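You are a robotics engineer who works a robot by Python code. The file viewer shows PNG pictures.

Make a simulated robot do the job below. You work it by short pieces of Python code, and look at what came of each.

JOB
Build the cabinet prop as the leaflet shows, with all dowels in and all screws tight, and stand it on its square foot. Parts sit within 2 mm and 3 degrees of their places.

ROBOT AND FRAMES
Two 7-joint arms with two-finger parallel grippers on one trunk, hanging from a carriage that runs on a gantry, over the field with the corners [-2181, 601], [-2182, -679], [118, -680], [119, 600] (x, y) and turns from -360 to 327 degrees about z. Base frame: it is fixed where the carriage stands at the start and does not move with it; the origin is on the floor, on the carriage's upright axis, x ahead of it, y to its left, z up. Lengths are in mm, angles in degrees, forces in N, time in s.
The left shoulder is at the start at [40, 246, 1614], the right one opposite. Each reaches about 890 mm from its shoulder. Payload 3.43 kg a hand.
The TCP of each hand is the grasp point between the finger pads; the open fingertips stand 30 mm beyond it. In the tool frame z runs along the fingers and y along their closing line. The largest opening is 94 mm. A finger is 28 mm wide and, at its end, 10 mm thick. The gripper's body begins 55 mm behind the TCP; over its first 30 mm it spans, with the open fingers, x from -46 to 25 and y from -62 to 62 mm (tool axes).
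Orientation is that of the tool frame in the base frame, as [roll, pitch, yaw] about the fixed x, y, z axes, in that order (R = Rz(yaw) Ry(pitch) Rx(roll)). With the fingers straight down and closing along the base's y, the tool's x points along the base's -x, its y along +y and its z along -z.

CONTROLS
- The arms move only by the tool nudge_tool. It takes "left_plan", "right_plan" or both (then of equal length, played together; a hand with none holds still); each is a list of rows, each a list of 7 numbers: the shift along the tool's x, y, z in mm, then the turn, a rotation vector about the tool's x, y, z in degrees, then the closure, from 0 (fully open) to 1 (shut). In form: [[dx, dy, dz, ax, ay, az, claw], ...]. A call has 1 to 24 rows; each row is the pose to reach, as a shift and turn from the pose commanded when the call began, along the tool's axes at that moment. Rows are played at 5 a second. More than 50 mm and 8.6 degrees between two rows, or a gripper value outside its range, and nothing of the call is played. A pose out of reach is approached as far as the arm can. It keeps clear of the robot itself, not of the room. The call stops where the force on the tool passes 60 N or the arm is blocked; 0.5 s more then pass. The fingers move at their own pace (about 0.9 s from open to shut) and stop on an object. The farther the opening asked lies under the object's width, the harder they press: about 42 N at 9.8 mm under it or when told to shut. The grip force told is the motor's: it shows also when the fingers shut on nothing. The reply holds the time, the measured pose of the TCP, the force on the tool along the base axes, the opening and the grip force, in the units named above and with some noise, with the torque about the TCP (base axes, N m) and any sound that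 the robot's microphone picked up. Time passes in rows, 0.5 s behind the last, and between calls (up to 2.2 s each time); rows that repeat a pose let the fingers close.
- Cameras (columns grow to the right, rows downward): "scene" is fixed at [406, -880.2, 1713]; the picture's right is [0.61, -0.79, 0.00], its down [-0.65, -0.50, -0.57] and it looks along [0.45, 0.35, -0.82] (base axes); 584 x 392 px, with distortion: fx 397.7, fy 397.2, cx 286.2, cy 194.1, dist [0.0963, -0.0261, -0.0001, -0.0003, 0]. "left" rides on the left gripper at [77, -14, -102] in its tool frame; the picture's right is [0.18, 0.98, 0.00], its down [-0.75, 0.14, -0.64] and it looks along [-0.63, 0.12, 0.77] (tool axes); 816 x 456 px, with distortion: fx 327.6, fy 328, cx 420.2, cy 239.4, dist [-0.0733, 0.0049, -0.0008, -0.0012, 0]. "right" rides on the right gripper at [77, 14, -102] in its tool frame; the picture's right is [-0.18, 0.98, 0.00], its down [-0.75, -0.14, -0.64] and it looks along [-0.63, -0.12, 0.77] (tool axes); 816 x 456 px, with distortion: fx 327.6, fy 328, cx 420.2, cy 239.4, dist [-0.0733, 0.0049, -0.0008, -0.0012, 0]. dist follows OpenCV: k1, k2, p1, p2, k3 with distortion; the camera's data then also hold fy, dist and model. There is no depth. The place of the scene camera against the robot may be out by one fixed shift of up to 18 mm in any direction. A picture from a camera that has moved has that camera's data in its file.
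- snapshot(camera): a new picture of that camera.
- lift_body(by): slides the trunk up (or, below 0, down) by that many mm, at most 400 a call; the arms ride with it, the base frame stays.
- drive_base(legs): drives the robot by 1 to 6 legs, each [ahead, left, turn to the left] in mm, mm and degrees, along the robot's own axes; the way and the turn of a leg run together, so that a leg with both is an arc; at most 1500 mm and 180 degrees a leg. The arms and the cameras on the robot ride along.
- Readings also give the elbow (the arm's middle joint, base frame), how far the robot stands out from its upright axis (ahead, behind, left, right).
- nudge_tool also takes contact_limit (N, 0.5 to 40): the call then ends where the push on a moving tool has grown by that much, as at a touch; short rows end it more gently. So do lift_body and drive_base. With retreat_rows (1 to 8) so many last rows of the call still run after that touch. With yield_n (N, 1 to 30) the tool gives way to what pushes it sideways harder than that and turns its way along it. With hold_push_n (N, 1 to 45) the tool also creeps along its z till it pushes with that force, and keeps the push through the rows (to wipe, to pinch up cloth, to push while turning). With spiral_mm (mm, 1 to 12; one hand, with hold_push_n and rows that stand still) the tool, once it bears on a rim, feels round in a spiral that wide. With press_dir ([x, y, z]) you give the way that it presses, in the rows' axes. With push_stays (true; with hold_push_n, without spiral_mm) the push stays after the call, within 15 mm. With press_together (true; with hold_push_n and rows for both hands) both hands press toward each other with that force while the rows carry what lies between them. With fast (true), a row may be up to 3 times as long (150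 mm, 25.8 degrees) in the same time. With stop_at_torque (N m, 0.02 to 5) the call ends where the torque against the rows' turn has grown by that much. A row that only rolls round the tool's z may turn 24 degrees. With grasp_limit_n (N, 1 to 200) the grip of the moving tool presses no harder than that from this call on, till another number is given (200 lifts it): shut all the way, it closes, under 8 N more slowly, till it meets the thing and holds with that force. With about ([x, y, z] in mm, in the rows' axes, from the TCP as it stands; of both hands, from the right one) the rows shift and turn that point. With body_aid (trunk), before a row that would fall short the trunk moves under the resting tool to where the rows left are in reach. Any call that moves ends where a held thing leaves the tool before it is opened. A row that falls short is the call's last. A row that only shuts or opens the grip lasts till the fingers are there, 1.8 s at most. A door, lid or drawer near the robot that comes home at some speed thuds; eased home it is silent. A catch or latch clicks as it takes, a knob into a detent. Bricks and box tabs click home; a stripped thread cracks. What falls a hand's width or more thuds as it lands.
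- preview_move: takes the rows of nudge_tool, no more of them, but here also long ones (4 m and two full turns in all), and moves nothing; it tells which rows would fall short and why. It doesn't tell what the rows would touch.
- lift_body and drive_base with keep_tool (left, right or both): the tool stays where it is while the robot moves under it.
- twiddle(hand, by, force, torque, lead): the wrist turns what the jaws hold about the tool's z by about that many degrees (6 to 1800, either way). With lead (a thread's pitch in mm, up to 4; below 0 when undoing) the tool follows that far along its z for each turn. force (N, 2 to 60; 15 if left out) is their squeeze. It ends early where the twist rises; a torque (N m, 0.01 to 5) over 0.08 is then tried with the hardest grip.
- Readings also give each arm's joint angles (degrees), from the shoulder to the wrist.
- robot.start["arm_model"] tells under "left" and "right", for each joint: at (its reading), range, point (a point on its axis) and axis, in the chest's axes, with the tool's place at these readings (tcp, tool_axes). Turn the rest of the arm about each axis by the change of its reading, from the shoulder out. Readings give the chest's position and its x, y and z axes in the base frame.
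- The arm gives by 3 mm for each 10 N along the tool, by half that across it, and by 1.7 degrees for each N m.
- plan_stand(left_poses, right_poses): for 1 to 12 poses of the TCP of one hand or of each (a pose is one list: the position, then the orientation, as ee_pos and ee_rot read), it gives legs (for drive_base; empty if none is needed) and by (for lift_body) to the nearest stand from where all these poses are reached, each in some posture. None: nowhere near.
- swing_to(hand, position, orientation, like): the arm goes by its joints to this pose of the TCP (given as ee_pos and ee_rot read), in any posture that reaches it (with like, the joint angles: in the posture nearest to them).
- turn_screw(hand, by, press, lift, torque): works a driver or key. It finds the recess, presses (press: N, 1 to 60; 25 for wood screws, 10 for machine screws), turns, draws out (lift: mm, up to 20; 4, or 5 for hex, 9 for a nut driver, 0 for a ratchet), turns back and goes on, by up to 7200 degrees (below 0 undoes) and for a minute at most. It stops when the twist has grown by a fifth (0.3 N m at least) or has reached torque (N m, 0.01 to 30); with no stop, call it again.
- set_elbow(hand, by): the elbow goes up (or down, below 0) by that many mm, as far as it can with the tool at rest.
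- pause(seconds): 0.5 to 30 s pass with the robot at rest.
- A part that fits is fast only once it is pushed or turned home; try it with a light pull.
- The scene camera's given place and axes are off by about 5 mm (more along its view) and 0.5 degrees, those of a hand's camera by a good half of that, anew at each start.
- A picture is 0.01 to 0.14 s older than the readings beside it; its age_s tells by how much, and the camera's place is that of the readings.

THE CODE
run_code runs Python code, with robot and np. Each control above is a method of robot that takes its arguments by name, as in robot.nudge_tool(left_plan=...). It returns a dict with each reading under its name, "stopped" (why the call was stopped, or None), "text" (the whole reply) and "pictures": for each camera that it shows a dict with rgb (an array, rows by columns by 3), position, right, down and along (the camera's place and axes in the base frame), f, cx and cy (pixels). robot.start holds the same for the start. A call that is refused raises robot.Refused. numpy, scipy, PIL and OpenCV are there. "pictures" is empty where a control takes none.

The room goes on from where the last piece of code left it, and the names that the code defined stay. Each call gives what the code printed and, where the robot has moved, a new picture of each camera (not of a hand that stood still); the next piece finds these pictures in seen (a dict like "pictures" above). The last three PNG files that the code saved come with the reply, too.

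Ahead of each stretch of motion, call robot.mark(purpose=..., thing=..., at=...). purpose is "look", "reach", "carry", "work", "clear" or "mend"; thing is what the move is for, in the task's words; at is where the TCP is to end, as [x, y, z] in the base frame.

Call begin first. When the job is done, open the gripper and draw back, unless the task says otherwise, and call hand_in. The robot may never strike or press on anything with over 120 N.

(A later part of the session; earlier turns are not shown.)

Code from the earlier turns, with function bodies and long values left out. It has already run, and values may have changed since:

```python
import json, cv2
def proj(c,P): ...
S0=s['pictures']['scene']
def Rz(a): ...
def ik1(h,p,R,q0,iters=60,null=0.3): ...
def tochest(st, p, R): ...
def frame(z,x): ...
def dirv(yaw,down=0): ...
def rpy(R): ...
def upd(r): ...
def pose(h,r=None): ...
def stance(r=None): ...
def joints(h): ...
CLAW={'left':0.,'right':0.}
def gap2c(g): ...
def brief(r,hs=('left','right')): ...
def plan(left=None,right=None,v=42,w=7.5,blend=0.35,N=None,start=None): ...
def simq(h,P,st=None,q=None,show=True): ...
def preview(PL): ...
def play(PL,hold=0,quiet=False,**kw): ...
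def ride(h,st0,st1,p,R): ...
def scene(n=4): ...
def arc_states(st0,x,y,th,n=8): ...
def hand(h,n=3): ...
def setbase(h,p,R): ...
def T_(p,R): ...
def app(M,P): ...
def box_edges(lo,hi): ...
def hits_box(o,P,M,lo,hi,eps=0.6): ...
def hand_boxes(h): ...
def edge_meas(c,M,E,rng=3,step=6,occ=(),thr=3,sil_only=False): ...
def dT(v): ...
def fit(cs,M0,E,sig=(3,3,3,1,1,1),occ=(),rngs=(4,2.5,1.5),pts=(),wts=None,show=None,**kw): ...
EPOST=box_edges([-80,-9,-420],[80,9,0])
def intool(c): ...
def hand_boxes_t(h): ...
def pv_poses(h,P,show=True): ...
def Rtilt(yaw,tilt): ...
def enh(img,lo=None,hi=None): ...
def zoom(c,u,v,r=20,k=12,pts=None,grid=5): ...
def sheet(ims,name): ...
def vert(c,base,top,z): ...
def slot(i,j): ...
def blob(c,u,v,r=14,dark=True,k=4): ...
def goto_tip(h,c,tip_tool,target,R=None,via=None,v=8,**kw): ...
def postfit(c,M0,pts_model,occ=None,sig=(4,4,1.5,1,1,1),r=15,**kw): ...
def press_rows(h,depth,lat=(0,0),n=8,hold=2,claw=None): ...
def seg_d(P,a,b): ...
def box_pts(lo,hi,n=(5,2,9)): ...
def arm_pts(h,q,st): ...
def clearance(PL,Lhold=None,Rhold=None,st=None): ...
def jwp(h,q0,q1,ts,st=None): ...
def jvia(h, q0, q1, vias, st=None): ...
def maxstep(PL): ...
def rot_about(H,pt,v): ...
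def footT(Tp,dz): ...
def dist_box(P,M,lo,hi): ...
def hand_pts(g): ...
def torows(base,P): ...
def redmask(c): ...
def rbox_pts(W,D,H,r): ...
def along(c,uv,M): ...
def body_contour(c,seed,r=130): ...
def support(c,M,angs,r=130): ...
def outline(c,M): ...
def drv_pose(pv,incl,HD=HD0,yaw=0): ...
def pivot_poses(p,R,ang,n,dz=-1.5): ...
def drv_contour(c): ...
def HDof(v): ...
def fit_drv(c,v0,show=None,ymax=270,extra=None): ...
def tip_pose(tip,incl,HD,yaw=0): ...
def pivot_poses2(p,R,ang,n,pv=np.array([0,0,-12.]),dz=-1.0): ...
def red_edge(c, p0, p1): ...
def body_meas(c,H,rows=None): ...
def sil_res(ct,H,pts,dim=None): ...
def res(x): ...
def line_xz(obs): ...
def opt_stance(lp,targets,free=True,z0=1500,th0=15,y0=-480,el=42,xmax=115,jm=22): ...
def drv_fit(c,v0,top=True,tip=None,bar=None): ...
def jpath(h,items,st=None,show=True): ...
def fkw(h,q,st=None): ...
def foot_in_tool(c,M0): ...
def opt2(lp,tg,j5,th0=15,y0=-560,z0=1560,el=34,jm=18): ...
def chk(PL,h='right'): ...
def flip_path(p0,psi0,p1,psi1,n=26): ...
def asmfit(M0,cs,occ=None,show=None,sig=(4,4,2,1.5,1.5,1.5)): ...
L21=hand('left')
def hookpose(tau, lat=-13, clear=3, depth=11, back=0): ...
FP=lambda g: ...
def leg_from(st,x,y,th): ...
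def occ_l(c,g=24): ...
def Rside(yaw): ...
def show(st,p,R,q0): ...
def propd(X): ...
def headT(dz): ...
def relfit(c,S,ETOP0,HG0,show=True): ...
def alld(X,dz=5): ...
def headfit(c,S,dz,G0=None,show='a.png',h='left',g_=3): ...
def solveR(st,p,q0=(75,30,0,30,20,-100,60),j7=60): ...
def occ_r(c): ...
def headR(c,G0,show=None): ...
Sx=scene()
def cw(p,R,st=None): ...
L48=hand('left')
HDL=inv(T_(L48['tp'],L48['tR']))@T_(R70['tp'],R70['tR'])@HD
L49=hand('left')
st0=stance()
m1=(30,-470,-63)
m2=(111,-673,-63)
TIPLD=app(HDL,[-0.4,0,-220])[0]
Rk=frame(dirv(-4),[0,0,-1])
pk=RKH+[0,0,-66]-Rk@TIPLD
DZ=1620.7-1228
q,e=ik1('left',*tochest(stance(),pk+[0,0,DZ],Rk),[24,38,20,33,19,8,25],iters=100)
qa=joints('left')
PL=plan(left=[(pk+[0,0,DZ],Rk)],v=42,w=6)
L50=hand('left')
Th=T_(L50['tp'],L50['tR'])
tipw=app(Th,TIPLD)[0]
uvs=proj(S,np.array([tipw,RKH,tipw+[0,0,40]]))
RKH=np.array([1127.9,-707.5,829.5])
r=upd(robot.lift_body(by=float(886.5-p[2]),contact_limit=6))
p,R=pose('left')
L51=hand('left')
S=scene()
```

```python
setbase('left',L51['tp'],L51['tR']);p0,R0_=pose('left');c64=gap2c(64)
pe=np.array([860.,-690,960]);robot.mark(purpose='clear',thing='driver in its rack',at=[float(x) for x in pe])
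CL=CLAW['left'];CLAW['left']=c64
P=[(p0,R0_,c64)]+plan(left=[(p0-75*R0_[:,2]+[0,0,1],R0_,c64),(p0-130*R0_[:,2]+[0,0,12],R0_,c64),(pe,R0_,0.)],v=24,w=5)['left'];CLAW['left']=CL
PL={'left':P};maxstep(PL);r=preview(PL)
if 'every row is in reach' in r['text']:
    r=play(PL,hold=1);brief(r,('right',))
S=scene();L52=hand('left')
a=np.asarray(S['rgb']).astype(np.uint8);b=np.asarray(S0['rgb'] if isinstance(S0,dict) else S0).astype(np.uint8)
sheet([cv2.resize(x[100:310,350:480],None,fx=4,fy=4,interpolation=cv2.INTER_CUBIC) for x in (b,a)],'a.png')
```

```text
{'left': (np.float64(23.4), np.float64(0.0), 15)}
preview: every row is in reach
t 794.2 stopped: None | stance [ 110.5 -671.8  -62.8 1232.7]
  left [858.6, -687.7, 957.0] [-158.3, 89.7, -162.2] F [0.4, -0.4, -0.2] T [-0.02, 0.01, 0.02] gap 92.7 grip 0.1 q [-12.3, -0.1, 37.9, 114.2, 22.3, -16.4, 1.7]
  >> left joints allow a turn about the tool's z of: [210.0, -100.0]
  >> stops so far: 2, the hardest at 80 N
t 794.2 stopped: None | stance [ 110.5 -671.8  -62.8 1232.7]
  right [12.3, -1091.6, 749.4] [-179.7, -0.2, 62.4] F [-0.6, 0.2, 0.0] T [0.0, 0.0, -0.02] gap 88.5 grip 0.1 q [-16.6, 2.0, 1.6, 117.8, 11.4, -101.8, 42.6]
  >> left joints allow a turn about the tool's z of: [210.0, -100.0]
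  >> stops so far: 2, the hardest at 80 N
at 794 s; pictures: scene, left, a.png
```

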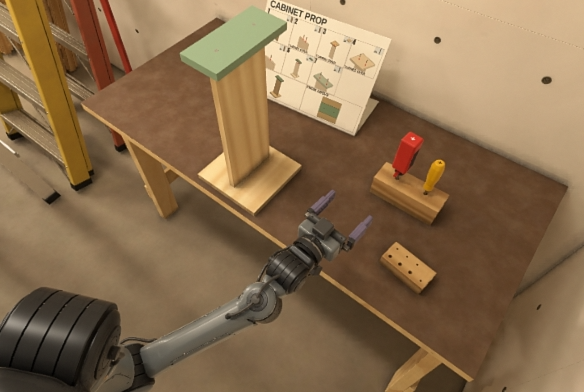

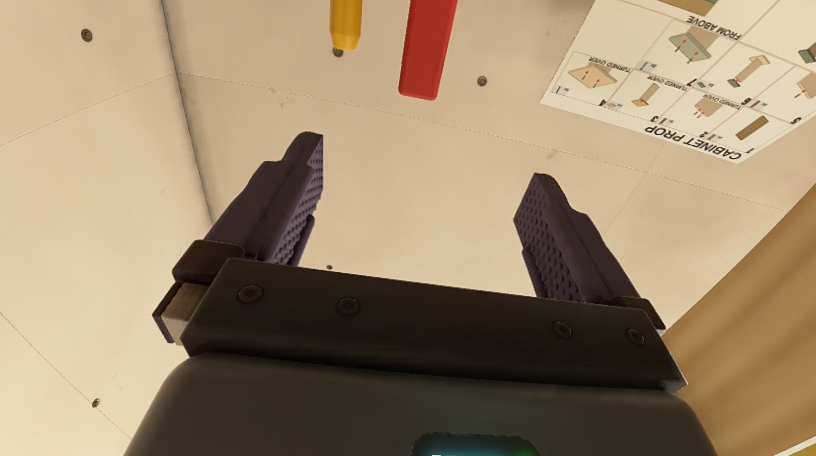

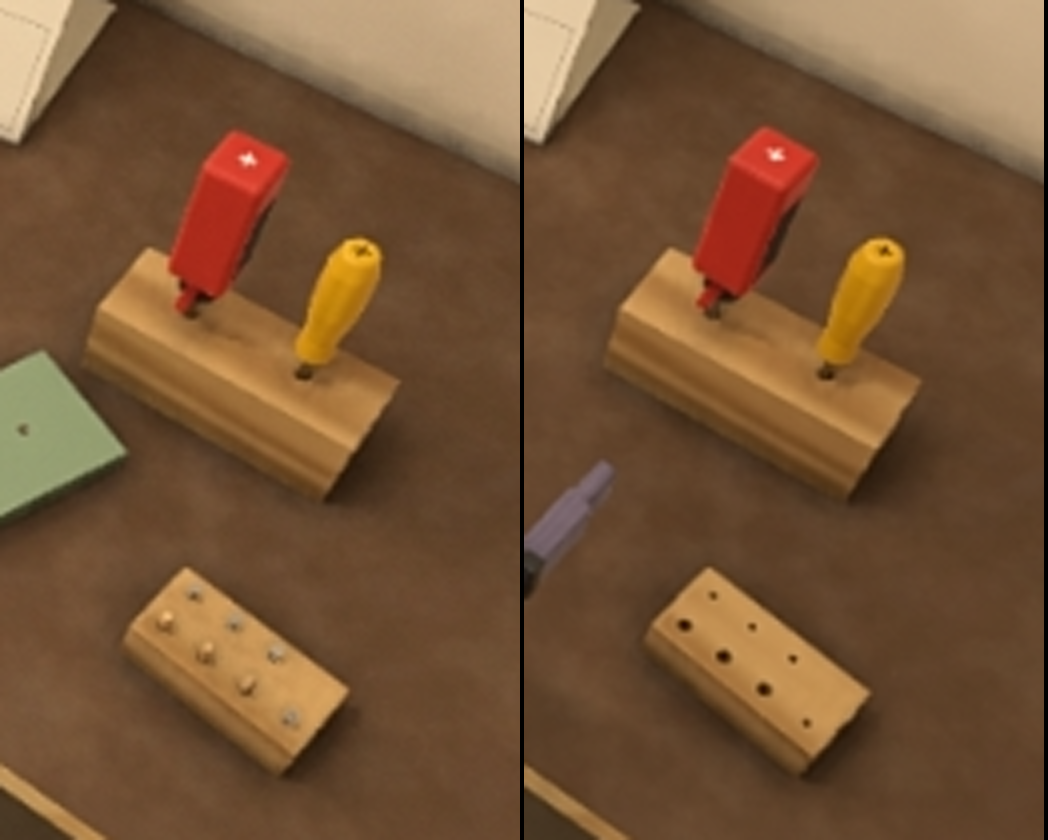

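```python
T0=T_([926.4,-336.2,1197.5],Rz(-0.25));bP=(T0,[-79,-8,-419],[79,8,-1]);bH=(T0,[-109,-49,1],[109,49,17]);bF=(T0,[-109,-109,-437],[109,109,-421])
for nm,E,oc in (('foot',box_edges([-110,-110,-438],[110,110,-420]),[bP,bH]),('post',EPOST,[bH]),('head',box_edges([-110,-50,0],[110,50,18]),[])):
    M=fit([S],T0,E,occ=oc+hand_boxes('left'),sig=(4,4,.2,.05,.05,2),rngs=(4,2.5,1.5));print(nm,M[:3,3].round(1),np.round(rpy(M[:3,:3]),2))
print('foot corners',app(T0,[[-110,-110,-438],[-110,110,-438]]).round(1))
a=cv2.resize(np.asarray(S['rgb']).astype(np.uint8)[0:225,165:400],None,fx=4,fy=4,interpolation=cv2.INTER_CUBIC)
b=cv2.resize(np.asarray(L21['rgb']).astype(np.uint8)[0:160,205:425],None,fx=3,fy=3,interpolation=cv2.INTER_CUBIC)
sheet([a,b],'a.png')
sheet([zoom(L49 if False else L48,130,30,70,6,grid=0)],'b.png')
```

```text
fit d [ 0.08 -0.34  0.02  0.   -0.   -0.08] sd [0.54 0.56 0.2  0.05 0.05 0.26] [(37, 0.14)]
foot [ 926.5 -336.5 1197.5] [ 0.   -0.   -0.33]
fit d [ 2.15  2.01  0.01  0.02  0.01 -0.16] sd [1.17 1.22 0.2  0.05 0.05 0.26] [(53, 0.07)]
post [ 928.6 -334.2 1197.5] [ 0.02  0.01 -0.41]
fit d [1.64 1.06 0.02 0.01 0.01 0.12] sd [0.34 0.29 0.2  0.05 0.05 0.18] [(68, 0.08)]
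head [ 928.  -335.1 1197.5] [ 0.01  0.01 -0.13]
foot corners [[ 815.9 -445.7  759.5]
 [ 816.9 -225.7  759.5]]
at 794 s; pictures: a.png, b.png
```

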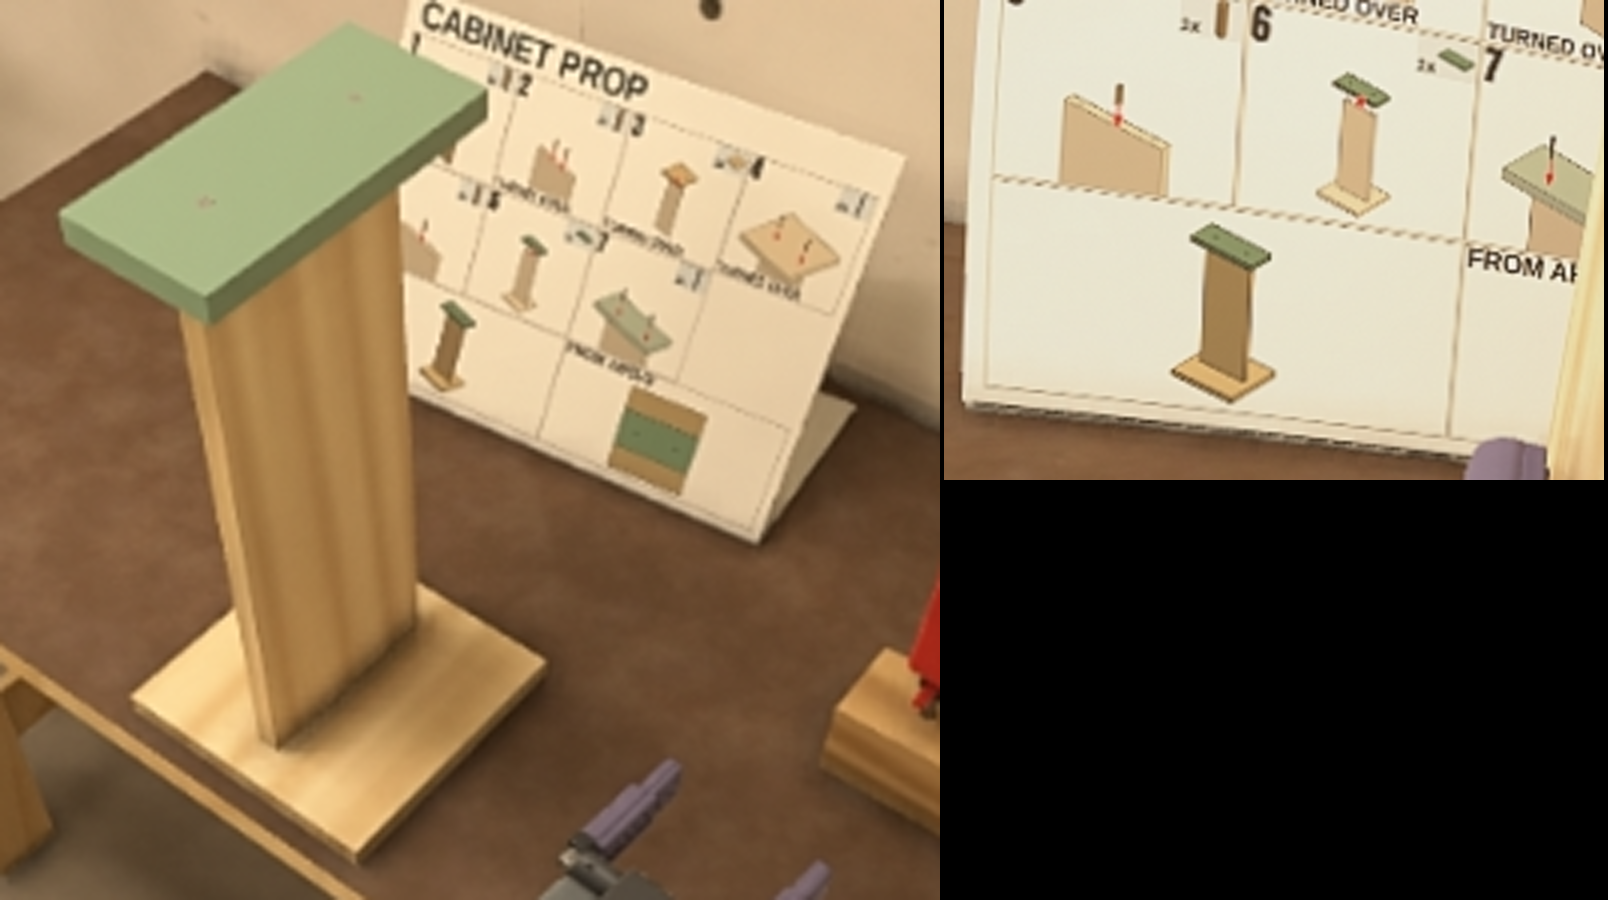

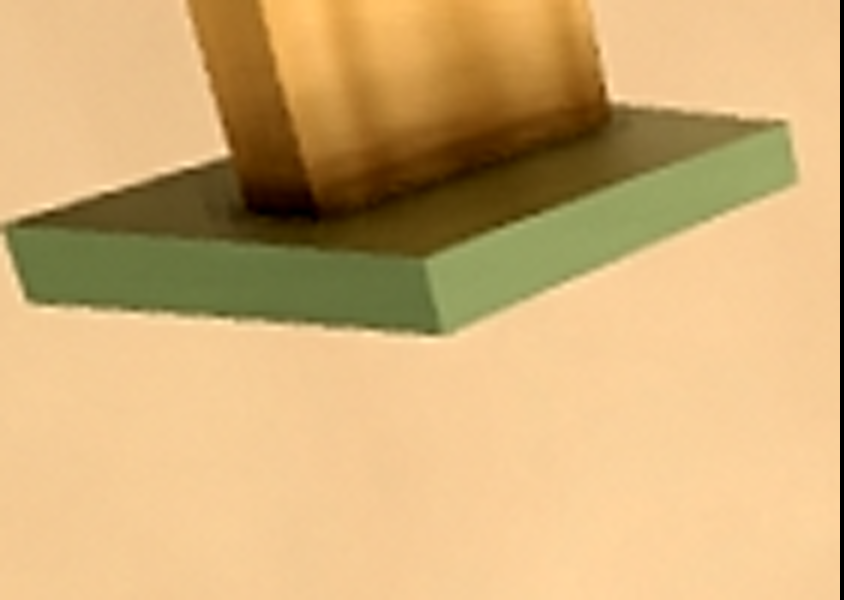

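Request:
hand_in()

```text
Handed in.
```

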